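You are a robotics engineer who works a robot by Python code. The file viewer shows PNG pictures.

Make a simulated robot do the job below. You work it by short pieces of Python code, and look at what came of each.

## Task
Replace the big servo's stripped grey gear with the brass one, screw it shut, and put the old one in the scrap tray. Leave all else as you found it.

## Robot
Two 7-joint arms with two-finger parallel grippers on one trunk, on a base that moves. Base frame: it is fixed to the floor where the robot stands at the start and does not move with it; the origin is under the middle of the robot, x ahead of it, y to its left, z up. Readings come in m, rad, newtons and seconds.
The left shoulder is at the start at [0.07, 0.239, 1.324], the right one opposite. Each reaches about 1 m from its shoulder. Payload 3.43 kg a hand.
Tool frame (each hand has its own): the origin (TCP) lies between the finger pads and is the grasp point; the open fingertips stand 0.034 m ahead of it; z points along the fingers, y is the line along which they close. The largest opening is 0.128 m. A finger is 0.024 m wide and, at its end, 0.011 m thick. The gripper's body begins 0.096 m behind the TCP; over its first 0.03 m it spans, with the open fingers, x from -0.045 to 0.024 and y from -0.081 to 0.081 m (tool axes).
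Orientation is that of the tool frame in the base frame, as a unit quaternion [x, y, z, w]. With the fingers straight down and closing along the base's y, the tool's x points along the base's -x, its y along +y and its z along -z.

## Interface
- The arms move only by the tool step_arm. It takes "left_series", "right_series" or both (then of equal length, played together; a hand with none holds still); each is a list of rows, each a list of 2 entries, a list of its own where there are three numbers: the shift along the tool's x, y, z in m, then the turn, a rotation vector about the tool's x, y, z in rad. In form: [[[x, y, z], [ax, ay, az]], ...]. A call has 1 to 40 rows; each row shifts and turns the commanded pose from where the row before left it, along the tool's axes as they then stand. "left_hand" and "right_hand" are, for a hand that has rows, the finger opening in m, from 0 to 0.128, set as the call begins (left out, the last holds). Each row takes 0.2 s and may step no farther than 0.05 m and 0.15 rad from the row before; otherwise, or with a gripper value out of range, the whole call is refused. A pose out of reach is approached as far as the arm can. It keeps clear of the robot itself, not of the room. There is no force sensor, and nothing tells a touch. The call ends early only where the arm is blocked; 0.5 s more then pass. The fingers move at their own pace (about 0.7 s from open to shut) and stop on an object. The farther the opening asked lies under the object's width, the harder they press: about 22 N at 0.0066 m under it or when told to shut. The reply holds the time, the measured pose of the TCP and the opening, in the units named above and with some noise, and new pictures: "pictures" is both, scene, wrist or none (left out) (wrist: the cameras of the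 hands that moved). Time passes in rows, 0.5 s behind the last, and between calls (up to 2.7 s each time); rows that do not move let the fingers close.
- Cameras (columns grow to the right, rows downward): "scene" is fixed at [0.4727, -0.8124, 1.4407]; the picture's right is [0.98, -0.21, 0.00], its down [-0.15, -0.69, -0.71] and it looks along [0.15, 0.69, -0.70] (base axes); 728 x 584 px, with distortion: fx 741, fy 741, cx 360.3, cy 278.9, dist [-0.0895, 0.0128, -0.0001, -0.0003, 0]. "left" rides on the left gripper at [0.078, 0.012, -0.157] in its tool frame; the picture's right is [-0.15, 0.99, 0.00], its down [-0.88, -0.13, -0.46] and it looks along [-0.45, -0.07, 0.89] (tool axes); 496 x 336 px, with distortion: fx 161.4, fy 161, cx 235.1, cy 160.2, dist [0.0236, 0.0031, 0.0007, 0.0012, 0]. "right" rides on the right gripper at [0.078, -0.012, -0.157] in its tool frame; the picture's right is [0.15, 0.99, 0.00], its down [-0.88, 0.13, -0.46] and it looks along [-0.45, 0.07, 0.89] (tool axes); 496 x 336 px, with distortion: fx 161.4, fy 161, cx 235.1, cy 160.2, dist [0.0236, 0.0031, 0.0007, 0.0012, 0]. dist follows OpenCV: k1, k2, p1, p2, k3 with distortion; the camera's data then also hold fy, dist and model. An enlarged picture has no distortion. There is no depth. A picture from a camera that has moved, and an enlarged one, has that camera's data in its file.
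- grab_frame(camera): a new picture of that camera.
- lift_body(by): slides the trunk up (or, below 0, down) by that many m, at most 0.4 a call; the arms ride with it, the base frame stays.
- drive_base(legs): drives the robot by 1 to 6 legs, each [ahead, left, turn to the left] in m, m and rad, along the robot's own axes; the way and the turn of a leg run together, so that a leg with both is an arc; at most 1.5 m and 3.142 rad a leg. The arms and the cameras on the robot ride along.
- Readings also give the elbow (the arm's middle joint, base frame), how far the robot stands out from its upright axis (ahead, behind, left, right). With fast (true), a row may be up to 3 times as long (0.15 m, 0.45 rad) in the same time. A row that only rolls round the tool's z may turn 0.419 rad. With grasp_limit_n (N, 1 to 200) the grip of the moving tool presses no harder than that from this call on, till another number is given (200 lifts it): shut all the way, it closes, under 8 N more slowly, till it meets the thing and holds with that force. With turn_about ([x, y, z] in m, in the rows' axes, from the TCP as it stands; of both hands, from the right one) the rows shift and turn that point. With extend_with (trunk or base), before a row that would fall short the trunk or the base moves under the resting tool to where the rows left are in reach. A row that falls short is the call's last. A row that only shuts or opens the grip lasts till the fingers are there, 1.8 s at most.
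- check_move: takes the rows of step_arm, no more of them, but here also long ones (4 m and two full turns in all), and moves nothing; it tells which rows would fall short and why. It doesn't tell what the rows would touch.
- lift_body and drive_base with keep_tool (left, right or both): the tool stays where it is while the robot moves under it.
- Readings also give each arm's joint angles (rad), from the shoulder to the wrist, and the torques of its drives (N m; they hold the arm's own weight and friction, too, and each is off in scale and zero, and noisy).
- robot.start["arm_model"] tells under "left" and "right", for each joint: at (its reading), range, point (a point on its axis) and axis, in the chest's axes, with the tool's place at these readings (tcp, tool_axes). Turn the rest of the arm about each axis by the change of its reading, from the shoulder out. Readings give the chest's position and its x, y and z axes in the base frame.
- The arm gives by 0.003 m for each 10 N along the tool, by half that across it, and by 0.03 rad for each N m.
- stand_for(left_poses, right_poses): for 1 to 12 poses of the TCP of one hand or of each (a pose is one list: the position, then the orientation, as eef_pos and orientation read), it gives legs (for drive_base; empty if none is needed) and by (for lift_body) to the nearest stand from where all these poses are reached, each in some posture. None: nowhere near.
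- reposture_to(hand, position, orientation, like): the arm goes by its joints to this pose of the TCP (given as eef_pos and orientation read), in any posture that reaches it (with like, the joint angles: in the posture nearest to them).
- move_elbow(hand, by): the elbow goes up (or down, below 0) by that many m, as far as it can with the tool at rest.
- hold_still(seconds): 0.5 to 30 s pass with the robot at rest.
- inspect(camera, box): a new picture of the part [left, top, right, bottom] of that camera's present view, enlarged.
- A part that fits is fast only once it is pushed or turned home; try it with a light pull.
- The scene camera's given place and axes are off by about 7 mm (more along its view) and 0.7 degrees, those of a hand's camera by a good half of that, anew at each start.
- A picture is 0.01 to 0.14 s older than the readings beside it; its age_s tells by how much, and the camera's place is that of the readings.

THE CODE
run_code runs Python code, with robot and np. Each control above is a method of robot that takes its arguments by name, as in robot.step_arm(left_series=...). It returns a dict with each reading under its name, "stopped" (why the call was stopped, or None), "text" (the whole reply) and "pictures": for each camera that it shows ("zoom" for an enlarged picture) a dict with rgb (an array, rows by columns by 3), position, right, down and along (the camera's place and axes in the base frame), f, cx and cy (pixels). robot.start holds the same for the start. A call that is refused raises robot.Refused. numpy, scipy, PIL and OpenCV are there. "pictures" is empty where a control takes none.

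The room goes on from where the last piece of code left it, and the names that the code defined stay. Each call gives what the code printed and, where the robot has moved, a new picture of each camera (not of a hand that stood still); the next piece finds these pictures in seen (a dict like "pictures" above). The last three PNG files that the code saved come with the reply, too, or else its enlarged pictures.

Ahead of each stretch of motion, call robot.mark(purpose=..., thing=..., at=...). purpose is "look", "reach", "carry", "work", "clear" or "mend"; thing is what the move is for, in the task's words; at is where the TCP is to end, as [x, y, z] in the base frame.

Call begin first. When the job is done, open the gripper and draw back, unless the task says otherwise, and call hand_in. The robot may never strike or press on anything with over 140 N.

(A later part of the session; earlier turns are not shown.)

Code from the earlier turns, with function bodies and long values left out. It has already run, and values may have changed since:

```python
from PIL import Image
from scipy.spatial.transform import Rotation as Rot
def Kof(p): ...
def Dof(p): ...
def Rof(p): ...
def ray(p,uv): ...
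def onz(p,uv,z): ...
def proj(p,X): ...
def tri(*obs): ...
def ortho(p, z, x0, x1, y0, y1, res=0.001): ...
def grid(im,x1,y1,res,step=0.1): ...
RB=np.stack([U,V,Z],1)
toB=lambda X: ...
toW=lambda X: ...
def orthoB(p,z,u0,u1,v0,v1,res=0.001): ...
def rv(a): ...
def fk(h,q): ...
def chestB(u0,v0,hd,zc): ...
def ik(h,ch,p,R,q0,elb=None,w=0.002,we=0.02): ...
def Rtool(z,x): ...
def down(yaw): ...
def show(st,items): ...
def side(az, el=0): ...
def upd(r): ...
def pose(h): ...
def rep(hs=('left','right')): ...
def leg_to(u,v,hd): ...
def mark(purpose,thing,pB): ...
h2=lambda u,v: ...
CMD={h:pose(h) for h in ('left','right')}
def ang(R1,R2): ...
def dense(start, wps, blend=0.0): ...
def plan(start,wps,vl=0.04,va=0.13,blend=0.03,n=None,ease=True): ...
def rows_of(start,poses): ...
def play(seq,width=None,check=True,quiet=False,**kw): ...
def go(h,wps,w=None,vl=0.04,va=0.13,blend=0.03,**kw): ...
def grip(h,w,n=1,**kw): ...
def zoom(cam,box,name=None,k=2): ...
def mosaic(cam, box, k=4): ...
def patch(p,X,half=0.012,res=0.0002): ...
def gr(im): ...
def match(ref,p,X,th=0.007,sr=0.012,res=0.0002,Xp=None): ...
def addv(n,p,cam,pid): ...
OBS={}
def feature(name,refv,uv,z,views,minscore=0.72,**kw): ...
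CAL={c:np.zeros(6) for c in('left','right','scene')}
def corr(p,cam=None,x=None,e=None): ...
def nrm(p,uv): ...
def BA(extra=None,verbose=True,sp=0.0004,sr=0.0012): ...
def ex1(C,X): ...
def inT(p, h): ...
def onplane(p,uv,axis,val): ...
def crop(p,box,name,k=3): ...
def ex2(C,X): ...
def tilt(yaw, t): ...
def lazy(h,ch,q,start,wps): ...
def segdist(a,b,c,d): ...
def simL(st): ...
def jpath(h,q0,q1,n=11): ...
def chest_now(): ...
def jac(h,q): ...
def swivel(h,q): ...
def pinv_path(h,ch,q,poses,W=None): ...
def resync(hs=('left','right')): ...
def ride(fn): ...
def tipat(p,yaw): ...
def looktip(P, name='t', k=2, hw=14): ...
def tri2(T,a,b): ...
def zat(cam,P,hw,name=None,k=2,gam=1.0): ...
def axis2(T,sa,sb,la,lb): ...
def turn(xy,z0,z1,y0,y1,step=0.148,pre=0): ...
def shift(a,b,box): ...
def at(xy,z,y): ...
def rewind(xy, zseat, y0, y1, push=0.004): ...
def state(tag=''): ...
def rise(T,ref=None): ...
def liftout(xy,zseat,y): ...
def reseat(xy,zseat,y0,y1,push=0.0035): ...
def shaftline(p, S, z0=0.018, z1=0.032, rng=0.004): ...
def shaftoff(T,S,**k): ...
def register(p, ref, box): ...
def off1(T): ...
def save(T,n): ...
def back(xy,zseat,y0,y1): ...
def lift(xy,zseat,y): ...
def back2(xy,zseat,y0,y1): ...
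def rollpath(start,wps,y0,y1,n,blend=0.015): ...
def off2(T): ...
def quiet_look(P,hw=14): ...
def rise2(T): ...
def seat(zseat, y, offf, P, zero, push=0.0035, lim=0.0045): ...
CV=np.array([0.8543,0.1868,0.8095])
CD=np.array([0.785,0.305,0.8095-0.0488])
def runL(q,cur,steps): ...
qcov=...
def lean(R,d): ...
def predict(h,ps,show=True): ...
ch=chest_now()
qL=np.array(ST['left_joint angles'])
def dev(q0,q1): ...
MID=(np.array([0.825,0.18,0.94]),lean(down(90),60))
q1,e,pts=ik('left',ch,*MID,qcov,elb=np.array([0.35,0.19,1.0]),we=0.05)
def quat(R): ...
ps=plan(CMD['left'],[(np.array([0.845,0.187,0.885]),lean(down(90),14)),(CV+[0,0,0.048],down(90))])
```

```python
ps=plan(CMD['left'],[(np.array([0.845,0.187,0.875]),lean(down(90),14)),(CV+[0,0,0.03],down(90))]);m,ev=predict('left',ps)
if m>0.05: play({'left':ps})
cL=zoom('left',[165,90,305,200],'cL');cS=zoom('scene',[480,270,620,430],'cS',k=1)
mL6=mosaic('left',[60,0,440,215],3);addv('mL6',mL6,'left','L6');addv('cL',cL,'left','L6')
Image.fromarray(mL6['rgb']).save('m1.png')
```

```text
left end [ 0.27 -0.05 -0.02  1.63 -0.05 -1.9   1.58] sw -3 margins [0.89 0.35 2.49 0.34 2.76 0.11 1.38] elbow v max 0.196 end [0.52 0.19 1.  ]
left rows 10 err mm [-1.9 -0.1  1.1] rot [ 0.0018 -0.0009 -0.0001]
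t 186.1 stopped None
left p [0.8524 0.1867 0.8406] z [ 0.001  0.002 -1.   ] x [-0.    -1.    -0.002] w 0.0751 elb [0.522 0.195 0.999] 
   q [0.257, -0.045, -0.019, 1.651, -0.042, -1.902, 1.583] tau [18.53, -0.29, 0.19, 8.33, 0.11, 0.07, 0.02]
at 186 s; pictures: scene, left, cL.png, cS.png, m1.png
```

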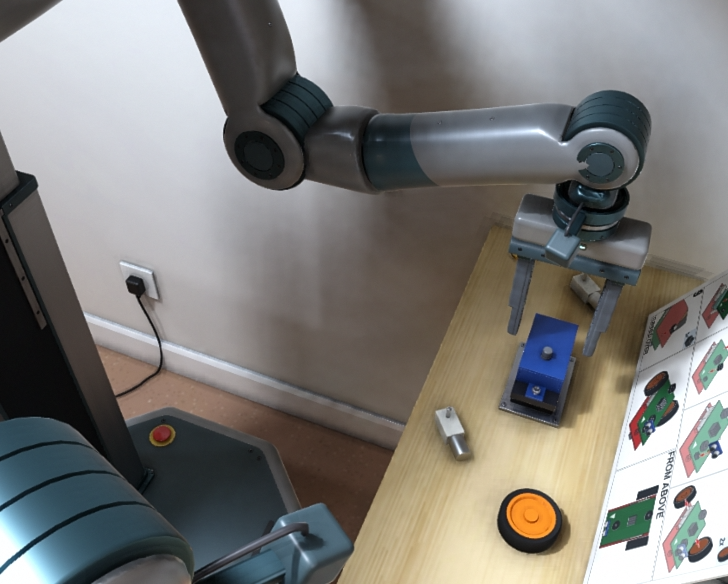

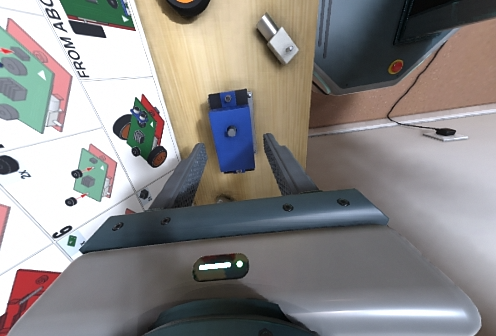

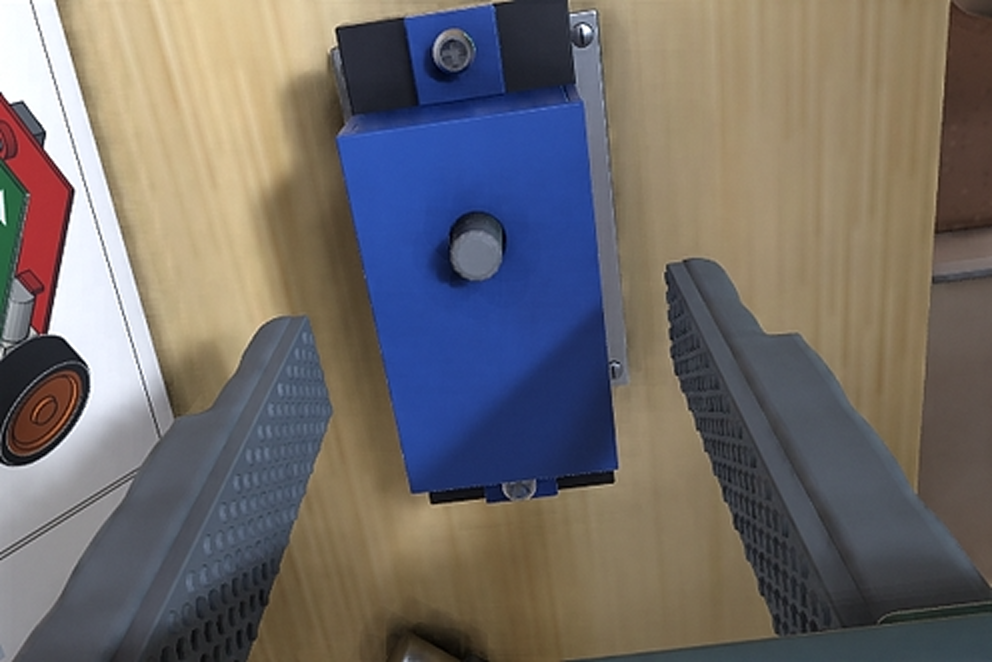

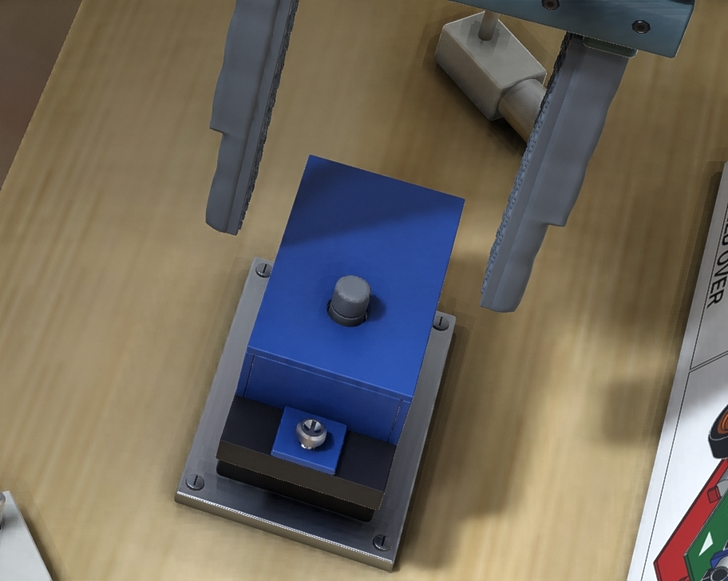

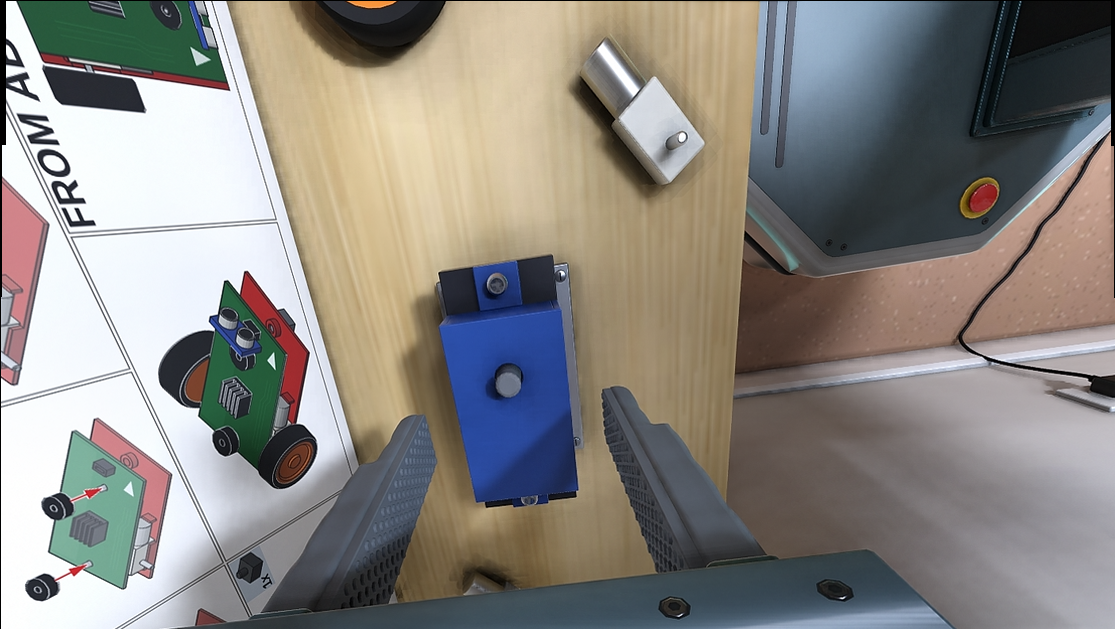

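```python
for n,uv in dict(cv_nb=(337,136),cv_nf=(582,103),cv_ff=(618,470),cv_fb=(411,493),gtop=(476,256),pl_fr=(583,34),fl_nf=(568,0)).items():
    if n!='fl_nf': OBS[n]['cL']=uv
OBS['mpin']['mL6']=(682,137)
C,E,XB=BA(ex2,verbose=False);print({k:(v*1000).round(1) for k,v in C.items()},(E['L6']*1000).round(1));CAL.update(C)
for n in('cv_nf','cv_nb','cv_fb','cv_ff','gtop','screw1','btop','corner','mat_br','fl_nf','tab_nf'): print(n,XB[n])
pL,RL=pose('left');q=inT(cL,'left')
zt_=pL[2]-XB['cv_nf'][2]
Cn=np.array([onplane(q,uv,2,zt_) for uv in[(337,136),(582,103),(618,470),(411,493)]]);print(Cn,Cn.mean(0),'yaw',np.degrees(np.arctan2(*(Cn[0]+Cn[1]-Cn[2]-Cn[3])[[1,0]])))
f=[onplane(q,uv,2,0.034) for uv in[(305,317),(667,264)]];print('finger tips',f)
fs=[onplane(dict(corr(cS),position=toB(corr(cS)['position']),right=toB(corr(cS)['right']),down=toB(corr(cS)['down']),along=toB(corr(cS)['along'])),uv,2,pL[2]-0.034) for uv in[(236,235),(482,306)]];print('tips in scene',fs,np.mean(fs,0))
```

```text
{'left': array([ 0.7,  1. , -5.2,  1. , -0.5,  0.2]), 'right': array([1.1, 3.8, 0.3, 1.3, 1.6, 9.5]), 'scene': array([ 2.6, -2.1, -5.2, -0.9,  9.7,  3.3])} [-0.2 -0.1 -0.  -0.1 -0.5 -0.4]
cv_nf [0.8274 0.1431 0.7938]
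cv_nb [0.8787 0.1426 0.7939]
cv_fb [0.8795 0.2305 0.7937]
cv_ff [0.828  0.2307 0.794 ]
gtop [0.8529 0.1684 0.8059]
screw1 [0.8529 0.1316 0.7755]
btop [0.785  0.4161 0.7388]
corner [0.726  0.4564 0.7199]
mat_br [ 0.9456 -0.4879  0.7205]
fl_nf [0.8272 0.1237 0.7689]
tab_nf [0.8433 0.1232 0.7714]
[[ 0.0442 -0.0258  0.0468]
 [ 0.0434  0.0254  0.0468]
 [-0.0442  0.0249  0.0468]
 [-0.0433 -0.0267  0.0468]] [ 0.     -0.0006  0.0468] yaw 0.43120837172692833
finger tips [array([ 0.0105, -0.0385,  0.034 ]), array([0.011 , 0.0386, 0.034 ])]
tips in scene [array([0.8141, 0.175 , 0.8066]), array([0.8918, 0.1751, 0.8066])] [0.853  0.175  0.8066]
at 186 s; pictures: none, as the robot has not moved
```

```python
RC=down(89.6);c=CMD['left'][0]
PC=np.array([c[0]+0.0003,0.1868,0.8088])
go('left',[(PC,RC)],w=0.066,vl=0.015)
pL,RL=pose('left')
if abs(pL[0]-0.853)<0.0018: grip('left',0.0)
gL=zoom('left',[165,80,305,200],'cL');gS=zoom('scene',[480,290,610,435],'cS',k=1)
```

```text
left rows 4 err mm [-2.  -1.5 -0.1] rot [ 0.0054  0.0016 -0.0021]
t 187.4 stopped None
left p [0.8526 0.1853 0.8087] z [-0.002  0.005 -1.   ] x [-0.009 -1.    -0.005] w 0.0664 elb [0.518 0.196 0.998] 
   q [0.244, -0.035, -0.033, 1.576, -0.031, -1.822, 1.59] tau [18.62, -0.98, 0.08, 8.43, 0.07, 0.06, 0.06]
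left rows 1 err mm [-1.5 -1.6  0.3] rot [ 0.0036  0.0026 -0.0021]
t 188.4 stopped None
left p [0.8531 0.1852 0.8091] z [-0.003  0.004 -1.   ] x [-0.009 -1.    -0.004] w 0.0516 elb [0.517 0.193 0.996] 
   q [0.248, -0.037, -0.031, 1.573, -0.03, -1.824, 1.59] tau [19.25, -0.56, 0.39, 7.59, 0.04, 0.17, 0.03]
at 188 s; pictures: scene, left, cL.png, cS.png
```

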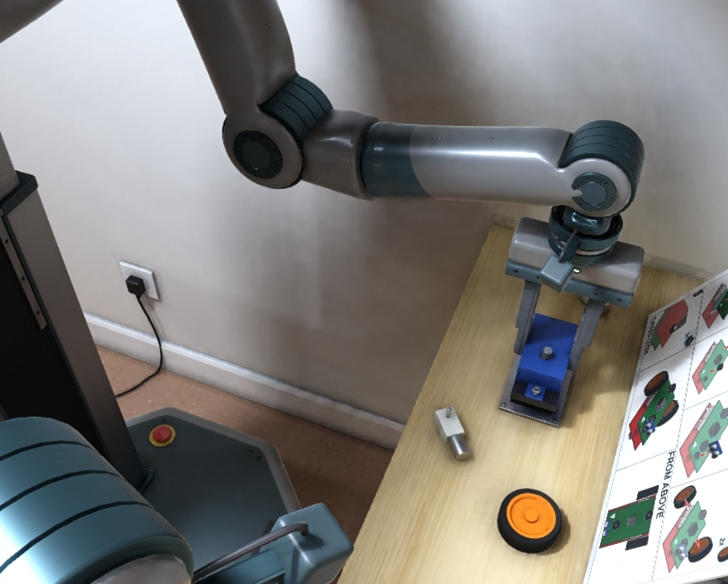

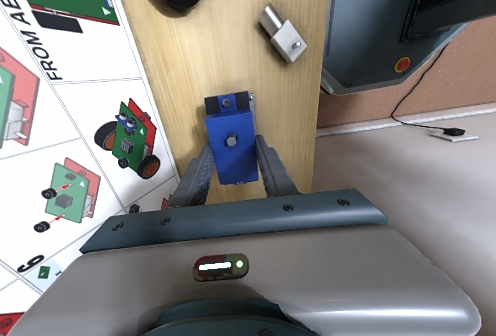

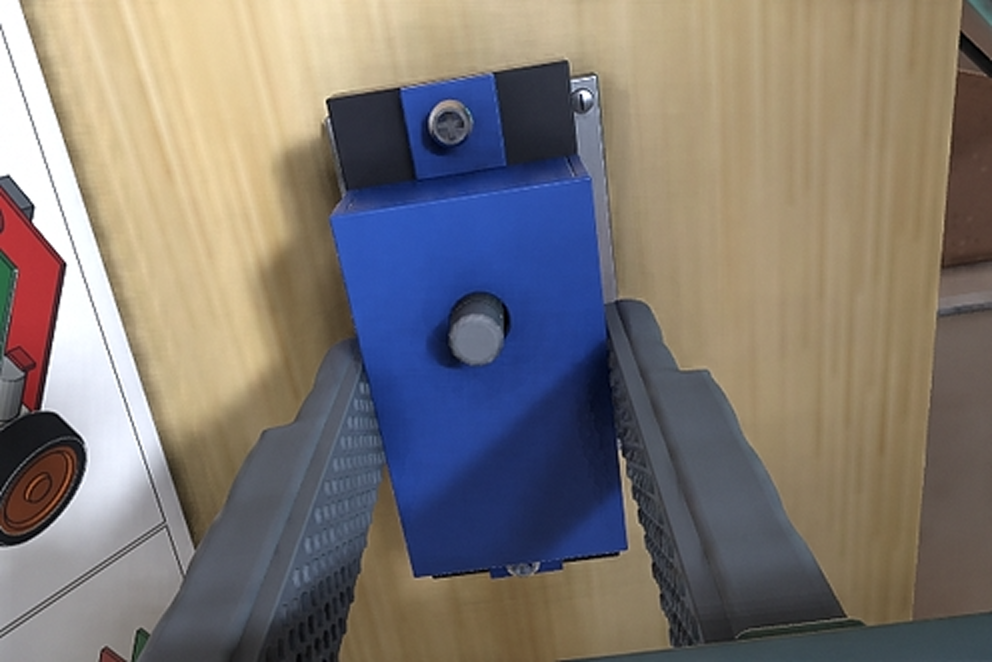

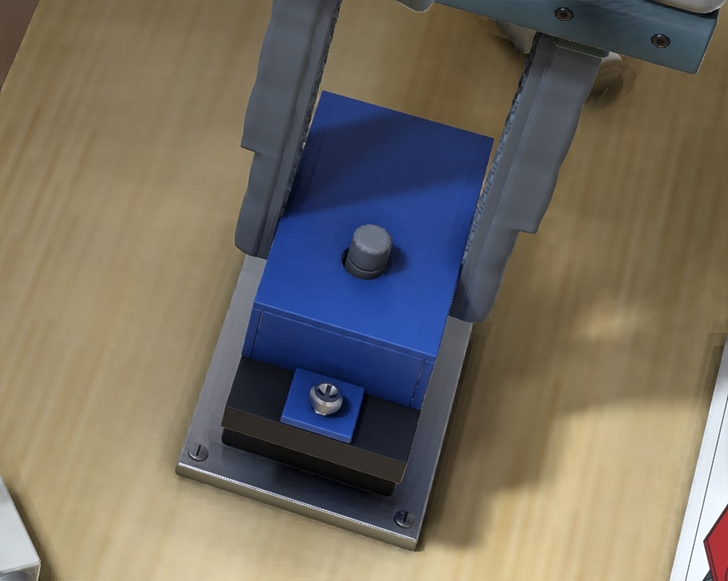

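```python
GRAB=dict(meas=pose('left'),cmd=CMD['left'])
mark('carry','servo cover',CD)
go('left',[(PC+[0.0003,0,0.010],RC)],vl=0.004)
gL2=zoom('left',[165,80,305,200],'cL');gS2=zoom('scene',[480,290,610,435],'cS',k=1)
```

```text
left rows 4 err mm [0.2 1.1 0.5] rot [ 0.0027  0.0008 -0.0021]
t 189.7 stopped None
left p [0.8551 0.1879 0.8193] z [-0.001  0.003 -1.   ] x [-0.009 -1.    -0.003] w 0.0516 elb [0.519 0.197 0.997] 
   q [0.253, -0.035, -0.03, 1.595, -0.03, -1.847, 1.587] tau [18.67, -1.24, 0.33, 9.03, -0.05, -0.09, 0.09]
at 190 s; pictures: scene, left, cL.png, cS.png
```

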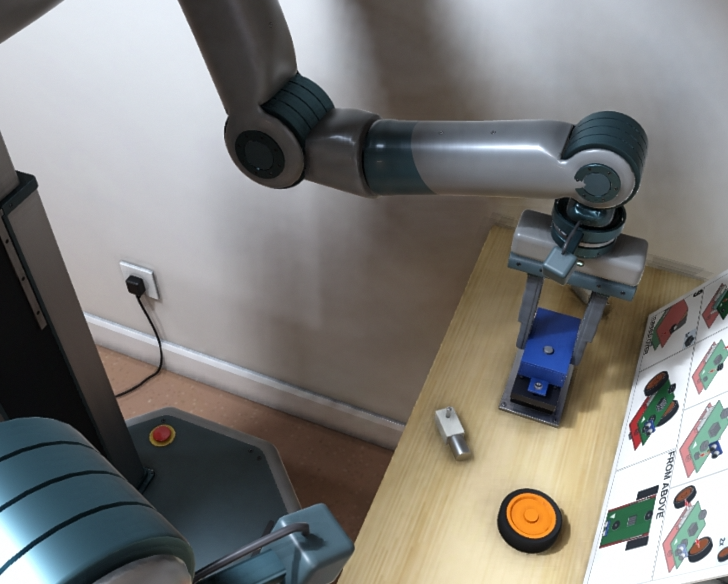

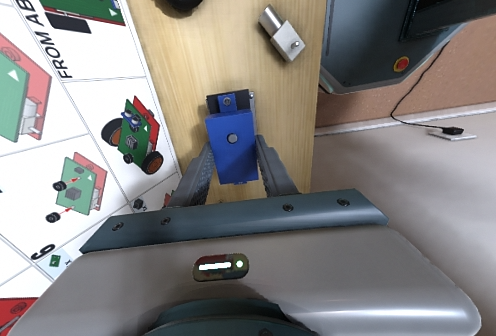

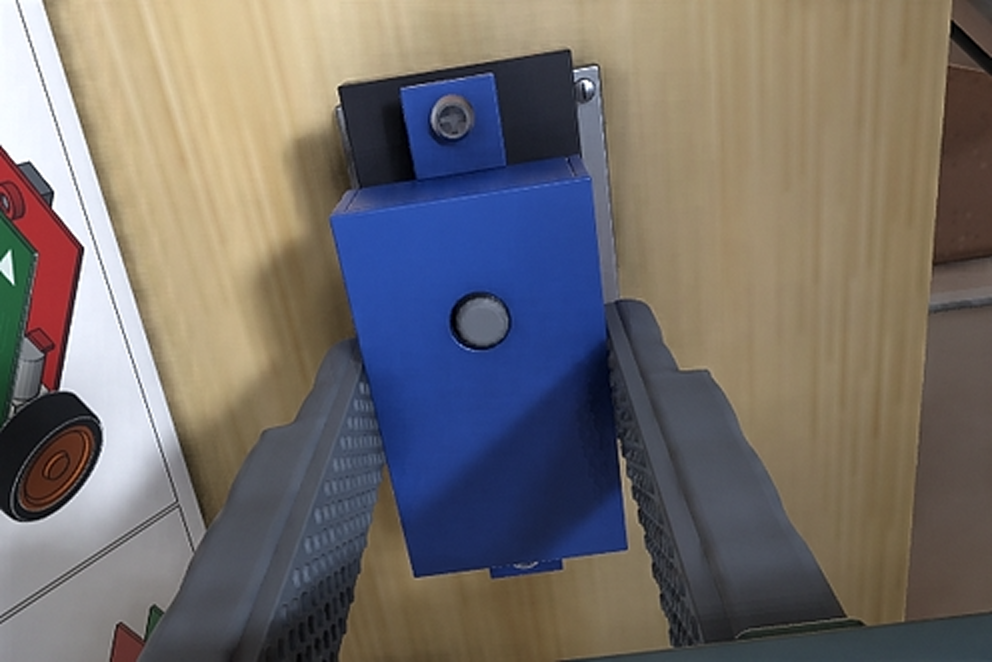

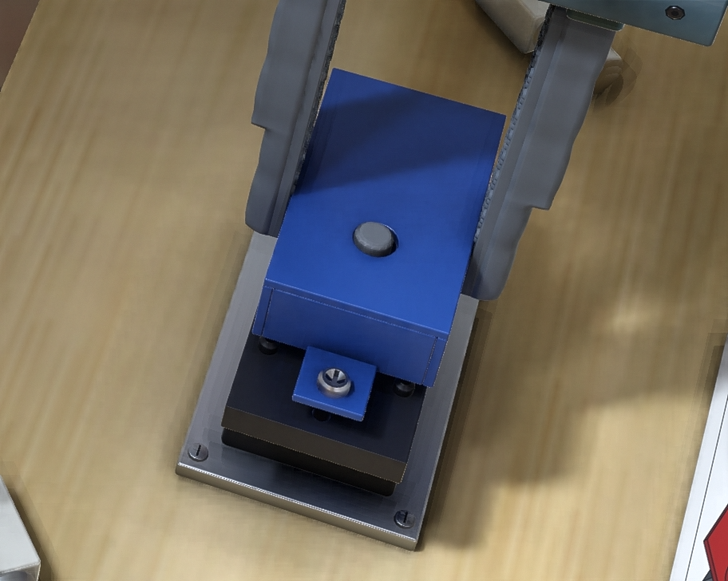

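```python
CD=np.array([0.787,0.305,0.7600])
c=CMD['left'][0]
ps=plan(CMD['left'],[(c+[-0.0005,0,0.038],RC)],vl=0.015,ease=False)
ps+=plan(ps[-1],[(np.array([0.80,0.265,0.857]),lean(RC,6)),(CD+[0,0,0.04],RC),(CD+[0,0,0.008],RC)],blend=0.02,vl=0.03)
m,ev=predict('left',ps);print([p.round(3) for p,R in ps])
if m>0.03 and ev<0.38: play({'left':ps})
dS=zoom('scene',[470,220,620,430],'cS',k=1);iS=zoom('scene',[505,315,590,400],'iS',k=1);dL=zoom('left',[150,0,330,200],'cL')
```

```text
left end [ 0.09  0.11  0.11  1.63  0.1  -1.73  1.45] sw 8 margins [1.24 0.36 2.45 0.63 2.76 0.06 1.41] elbow v max 0.265 end [0.45 0.26 0.98]
[array([0.855, 0.187, 0.831]), array([0.855, 0.187, 0.844]), array([0.854, 0.187, 0.857]), array([0.847, 0.198, 0.857]), array([0.831, 0.221, 0.857]), array([0.815, 0.244, 0.857]), array([0.801, 0.266, 0.851]), array([0.794, 0.283, 0.831]), array([0.789, 0.298, 0.808]), array([0.787, 0.305, 0.782]), array([0.787, 0.305, 0.768])]
left rows 11 err mm [-0.9 -0.3 -1.2] rot [ 0.0046  0.0044 -0.0048]
t 192.5 stopped None
left p [0.7861 0.3047 0.7668] z [-0.004  0.005 -1.   ] x [-0.012 -1.    -0.005] w 0.0516 elb [0.45  0.26  0.978] 
   q [0.089, 0.103, 0.122, 1.637, 0.089, -1.74, 1.44] tau [14.51, 3.81, 1.38, 8.68, 0.07, 0.02, 0.02]
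at 193 s; pictures: scene, left, cS.png, iS.png, cL.png
```

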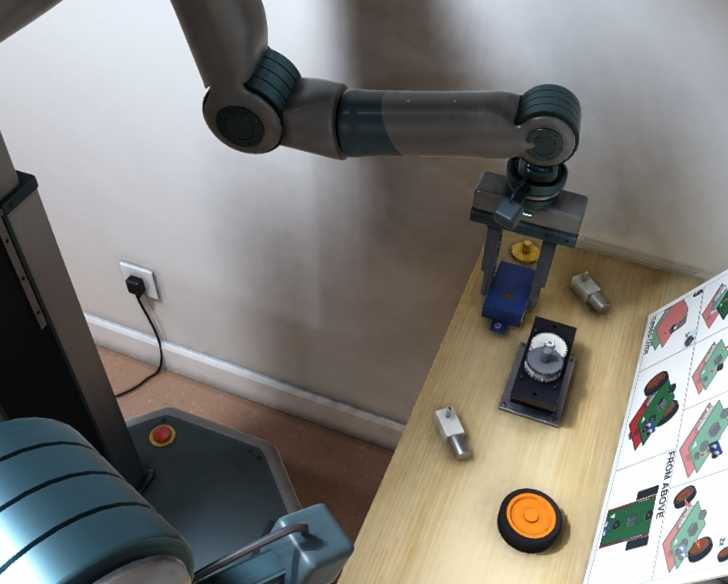

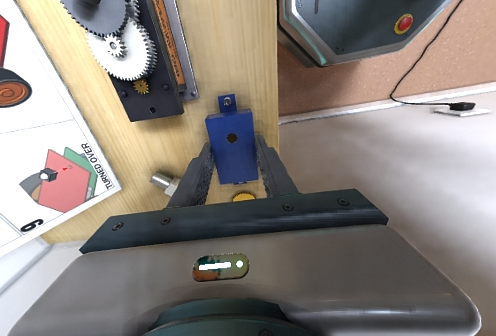

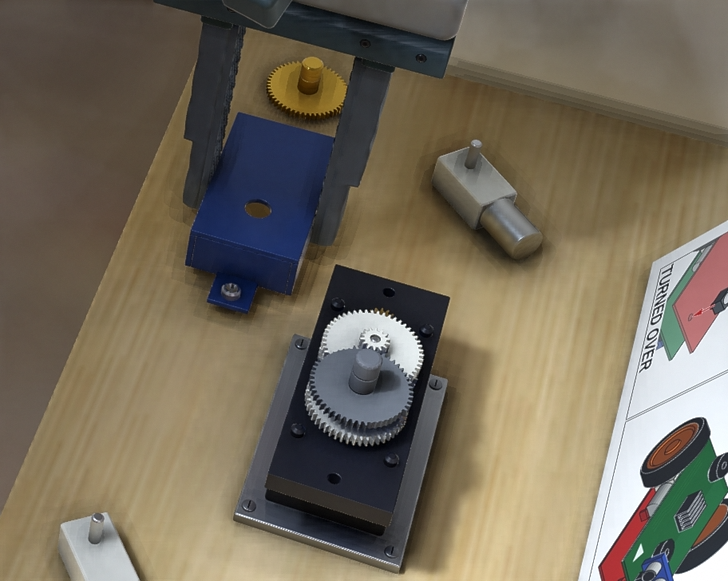

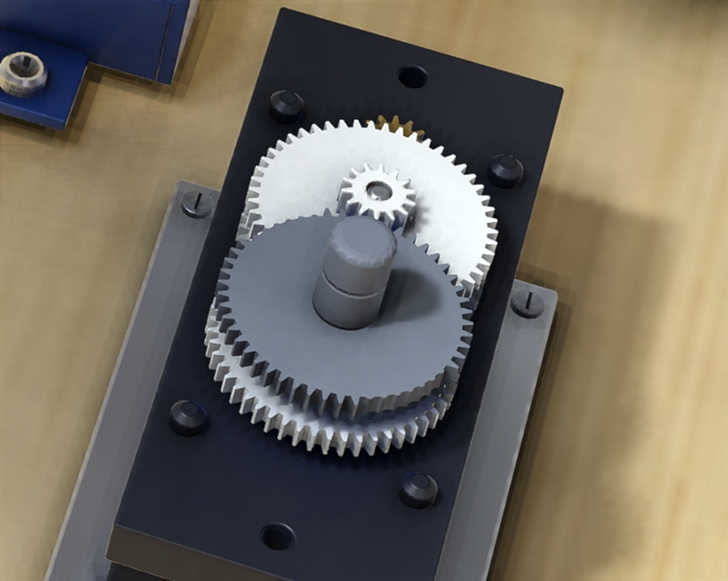

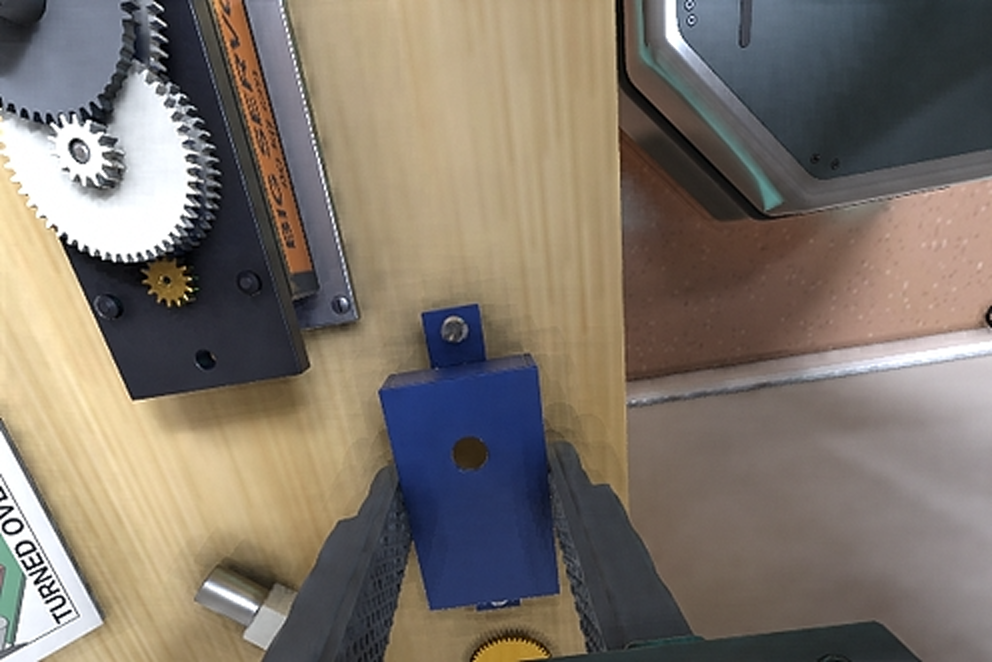

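```python
iL=zoom('left',[70,0,190,110],'iL');addv('iS',iS,'scene','S');addv('iL',iL,'left','L7')
go('left',[(CD+[0,0,0.0003],RC)],vl=0.003)
COV=dict(meas=pose('left'),cmd=CMD['left'])
dS=zoom('scene',[475,255,545,345],'cS',k=1);dL=zoom('left',[185,80,285,200],'cL')
```

```text
left rows 4 err mm [-0.1 -0.6  0.2] rot [ 0.0028  0.0053 -0.0021]
t 193.5 stopped None
left p [0.7869 0.3044 0.7605] z [-0.005  0.003 -1.   ] x [-0.009 -1.    -0.003] w 0.0516 elb [0.45  0.263 0.979] 
   q [0.089, 0.112, 0.11, 1.62, 0.099, -1.723, 1.45] tau [15.68, 5.01, 1.61, 8.32, 0.2, 0.06, -0.04]
at 193 s; pictures: scene, left, iL.png, cS.png, cL.png
```

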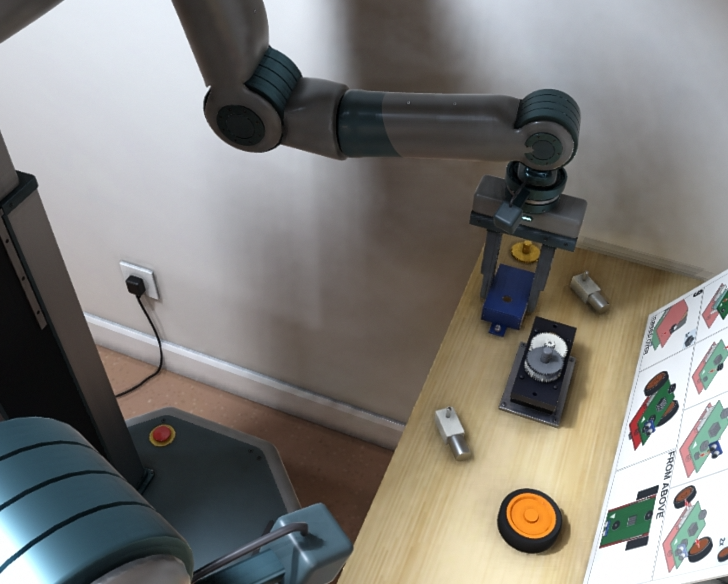

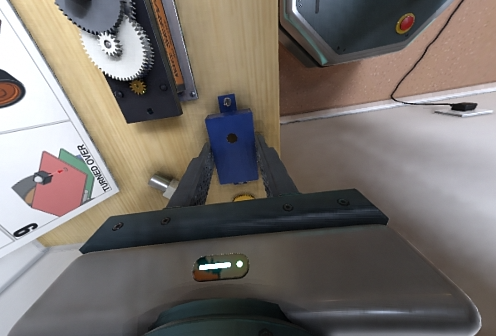

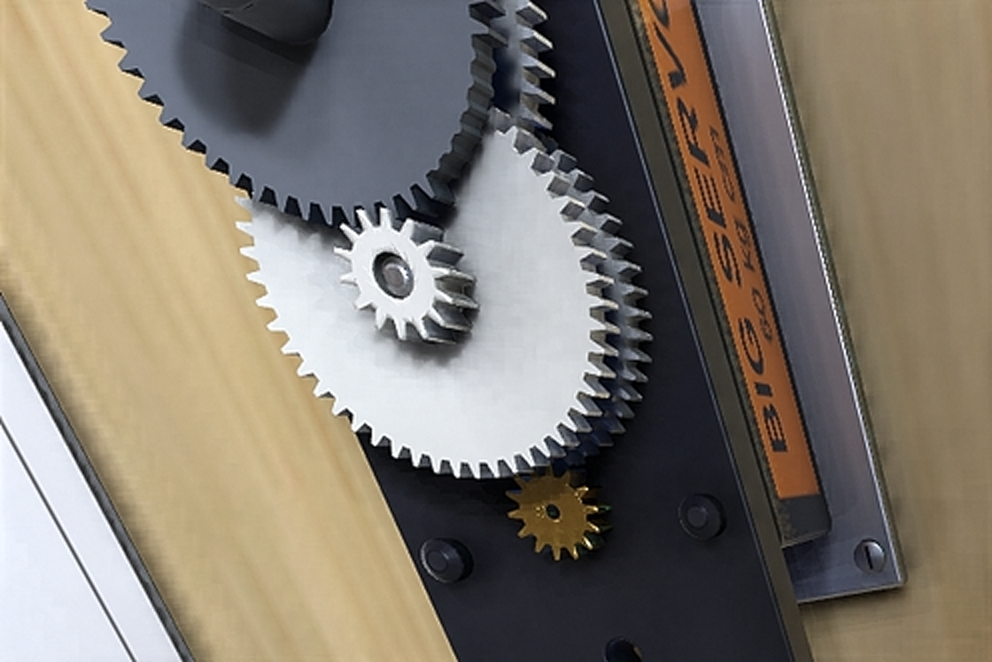

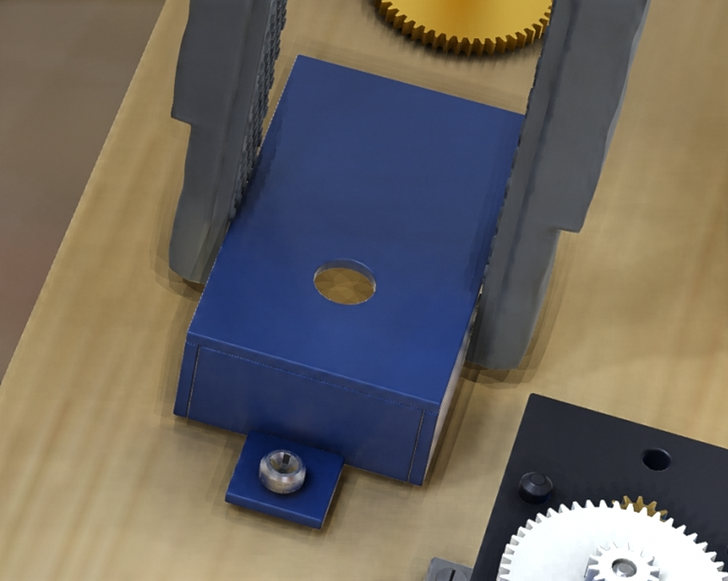

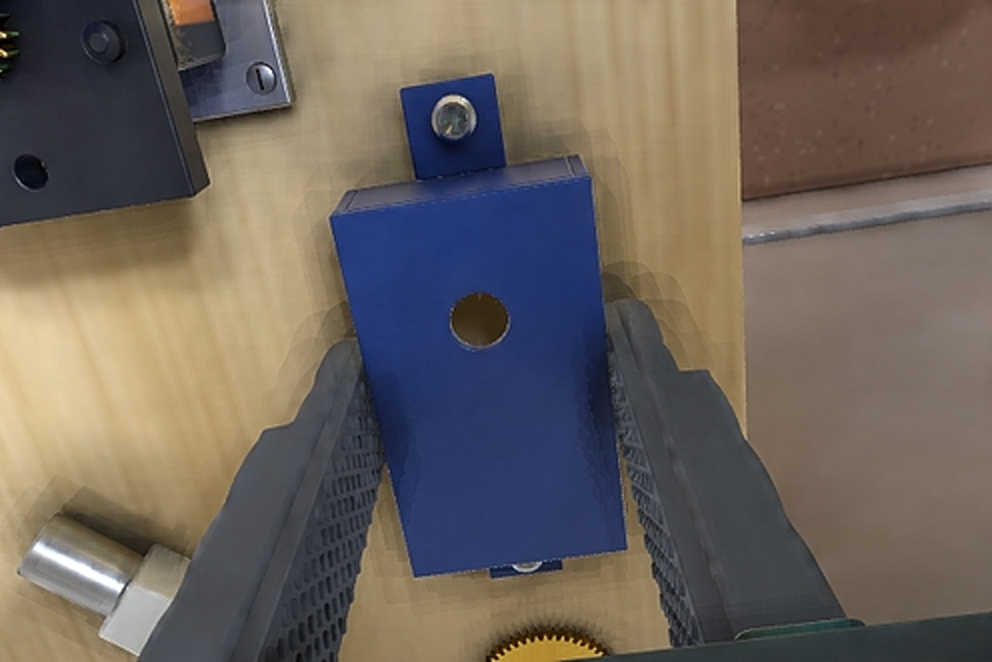

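```python
go('left',[(CD+[0,0,-0.003],RC)],vl=0.002)
dS2=zoom('scene',[475,255,545,345],'cS',k=1);dL2=zoom('left',[185,80,285,200],'cL')
print(shift(dS,dS2,(200,330,440,420)),shift(dS,dS2,(255,445,310,500)))
```

```text
left rows 3 err mm [ 0.3 -0.3  2.4] rot [ 0.0028  0.0053 -0.0021]
t 194.4 stopped None
left p [0.7873 0.3047 0.7594] z [-0.005  0.003 -1.   ] x [-0.009 -1.    -0.003] w 0.0516 elb [0.451 0.265 0.978] 
   q [0.091, 0.112, 0.112, 1.609, 0.099, -1.716, 1.449] tau [12.94, 4.36, 0.84, 6.44, 0.1, -0.07, 0.05]
(array([1.62, 7.09]), 0.91) (array([2.76, 0.41]), 0.86)
at 194 s; pictures: scene, cS.png, cL.png
```

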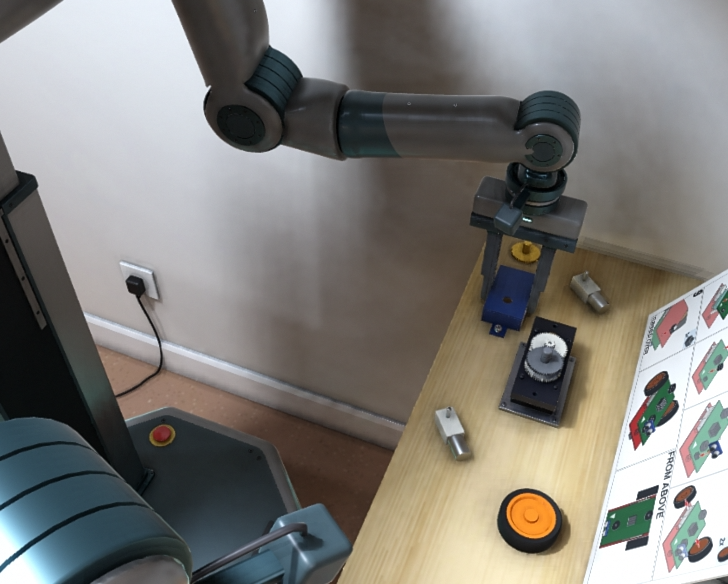

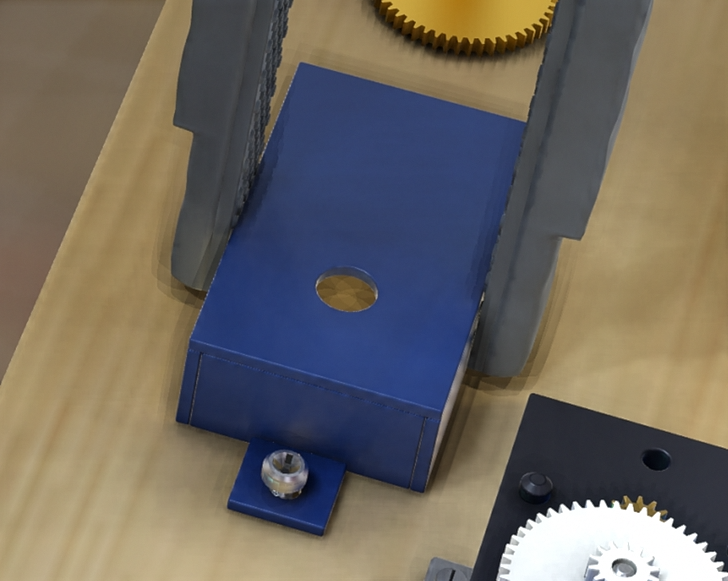

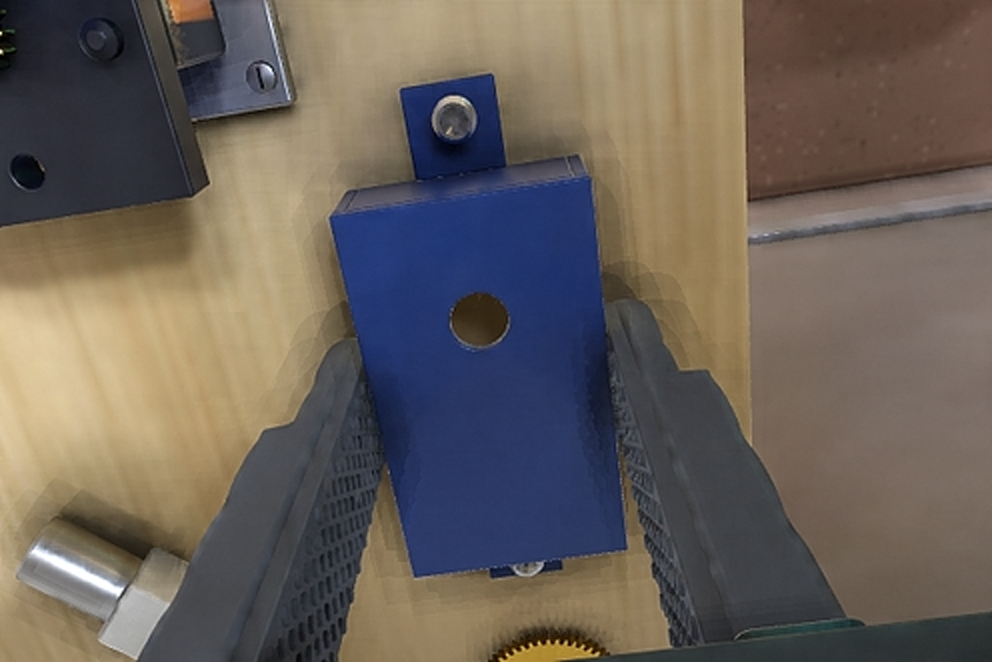

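```python
COV=dict(meas=pose('left'),cmd=CMD['left'])
for n,a,b in [('pinion pin',(378,190),(394,273)),('loc pin',(506,167),(441,561)),('loc pin2',(286,102),(700,516)),('hole2',(412,76),(622,655))]:
    X,e=tri((corr(iS),a),(corr(iL),b));print(n,toB(X),e)
def onv(p,uv,axis,val):
    o,d=ray(corr(p),uv);o,d=toB(o),toB(d);return o+d*(val-o[axis])/d[axis]
print('shaft base',onv(iS,(348,305),1,0.1684),'top',onv(iS,(364,238),1,0.1684),'disc l/r',onv(iS,(217,290),1,0.1684),onv(iS,(473,325),1,0.1684))
GS=np.array([0.8529,0.1684,0.7995])
def gearpose(G,yaw,t=20): R=tilt(yaw,t);return (np.array(G)-R@[0,0,0.0275],R)
c=CMD['left']
ps=[(c[0]+[0,0,0.002],RC)]+plan((c[0]+[0,0,0.002],RC),[(c[0]+[0,0,0.075],lean(RC,4)),gearpose([0.835,0.21,0.845],45),gearpose(GS+[0,0,0.028],15)],blend=0.02)
m,ev=predict('left',ps);print([(p+R@[0,0,0.034]).round(3) for p,R in ps])
```

```text
pinion pin [0.8536 0.1935 0.7905] [0.0004, 0.0004]
loc pin [0.8736 0.2231 0.7734] [0.0005, 0.0005]
loc pin2 [0.8343 0.2233 0.7736] [0.0005, 0.0005]
hole2 [0.8539 0.24   0.7714] [0.0004, 0.0004]
shaft base [0.8536 0.1684 0.7879] top [0.8531 0.1684 0.8053] disc l/r [0.8322 0.1684 0.782 ] [0.8739 0.1684 0.792 ]
left end [ 0.19  0.29 -0.52  1.88  0.1  -1.65  0.81] sw 26 margins [1.23 0.51 2.04 0.61 2.75 0.15 1.54] elbow v max 0.322 end [0.49 0.32 1.  ]
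[array([0.787, 0.305, 0.725]), array([0.788, 0.305, 0.744]), array([0.789, 0.305, 0.781]), array([0.794, 0.296, 0.802]), array([0.8  , 0.283, 0.808]), array([0.807, 0.269, 0.814]), array([0.814, 0.256, 0.819]), array([0.821, 0.242, 0.825]), array([0.828, 0.228, 0.831]), array([0.835, 0.215, 0.837]), array([0.84 , 0.204, 0.836]), array([0.845, 0.194, 0.832]), array([0.849, 0.184, 0.828]), array([0.853, 0.174, 0.823]), array([0.855, 0.169, 0.821])]
at 194 s; pictures: none, as the robot has not moved
```

```python
mark('clear','servo cover',c[0]+[0,0,0.045])
play({'left':[(c[0]+[0,0,0.002],RC),(c[0]+[0,0,0.002],RC),(c[0]+[0,0,0.02],RC),(c[0]+[0,0,0.045],RC)]},{'left':0.066},quiet=True)
COVL=zoom('left',[165,70,305,200])
ps=plan(CMD['left'],[(c[0]+[0.003,-0.005,0.078],lean(RC,4)),gearpose([0.835,0.21,0.842],45),gearpose(GS+[0,0,0.022],15)],blend=0.02)
m,ev=predict('left',ps)
mark('reach','grey gear',gearpose(GS,15)[0])
if m>0.03 and ev<0.37: play({'left':ps},{'left':0.026})
gL=zoom('left',[195,105,275,175],'gL');gS=zoom('scene',[505,305,595,395],'gS',k=1)
```

```text
left end [ 0.19  0.29 -0.52  1.87  0.1  -1.64  0.81] sw 26 margins [1.24 0.51 2.04 0.62 2.76 0.14 1.54] elbow v max 0.322 end [0.49 0.32 1.  ]
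left rows 13 err mm [-0.8  1.   1.6] rot [ 0.0031 -0.0024  0.0026]
t 198.8 stopped None
left p [0.843  0.167  0.8489] z [ 0.332  0.092 -0.939] x [-0.906 -0.245 -0.345] w 0.0262 elb [0.482 0.324 1.002] 
   q [0.18, 0.297, -0.522, 1.883, 0.096, -1.637, 0.815] tau [16.2, 3.39, 3.95, 8.0, -0.09, 0.28, -0.02]
at 199 s; pictures: scene, left, gL.png, gS.png
```

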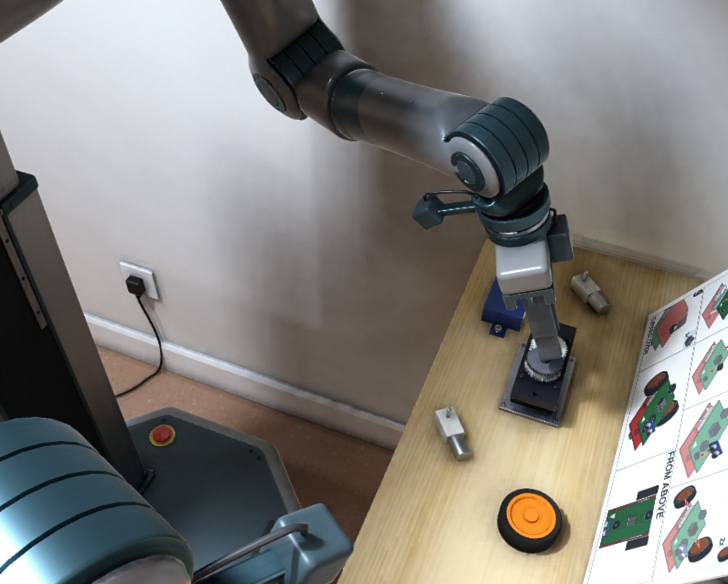

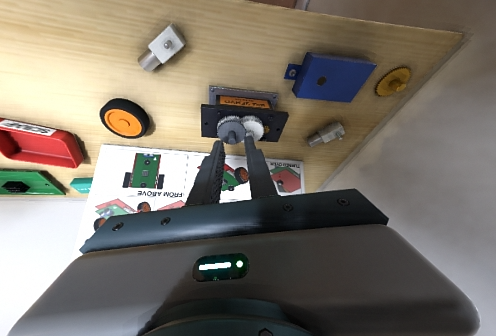

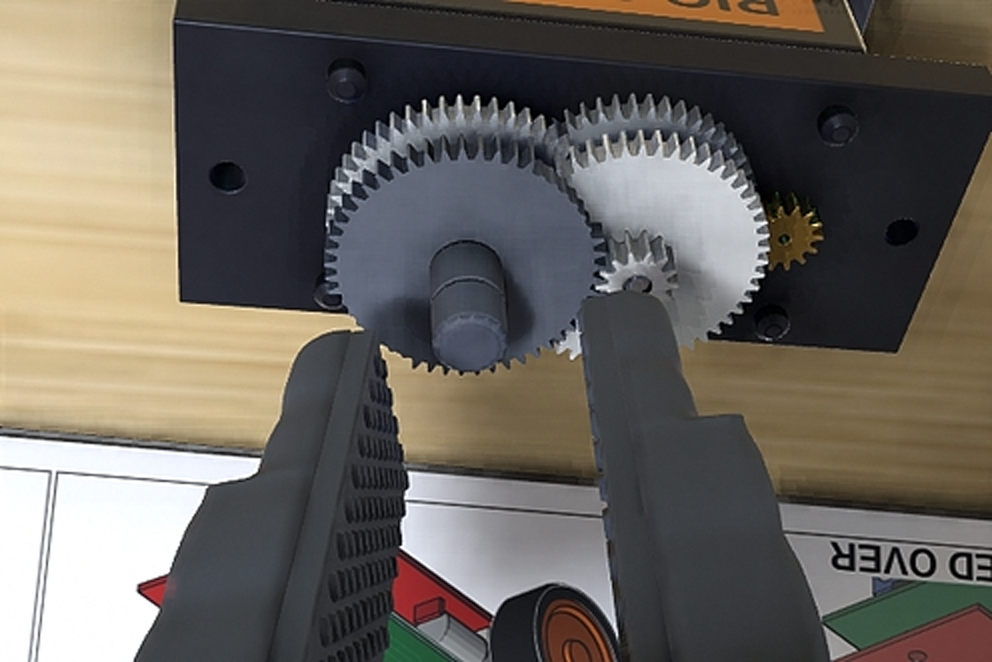

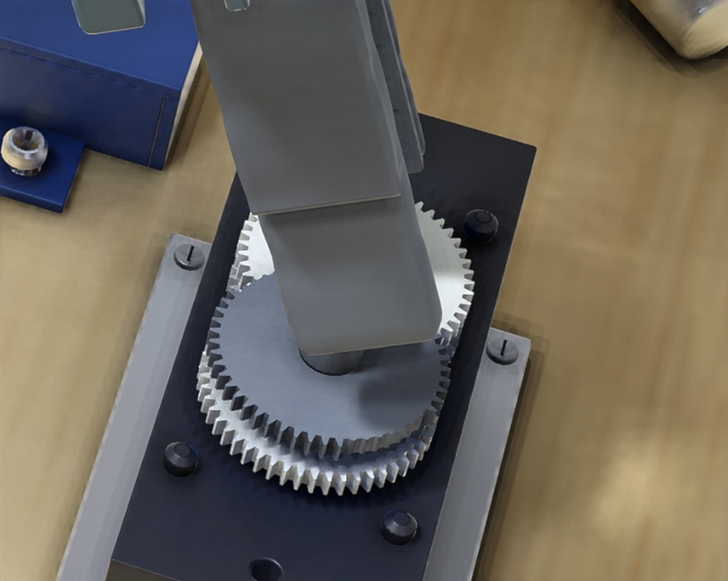

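```python
mL8=mosaic('left',[0,20,496,215],4);addv('mL8',mL8,'left','L8');addv('gL',gL,'left','L8');Image.fromarray(mL8['rgb']).save('m1.png')
bL=zoom('left',[365,55,425,105],'bL');addv('bL',bL,'left','L8')
top=onv(gL,(470,343),2,0.8055);print('top',top,'pinion',onv(gL,(637,285),2,0.7905))
pL,RL=pose('left');tgt=gearpose(GS,15);print('top in tool after descent',RL.T@(top-(pL+tgt[0]-CMD['left'][0])))
```

```text
top [0.8541 0.1666 0.8055] pinion [0.8533 0.1927 0.7905]
top in tool after descent [-0.0026 -0.0033  0.0238]
at 199 s; pictures: m1.png, bL.png
```

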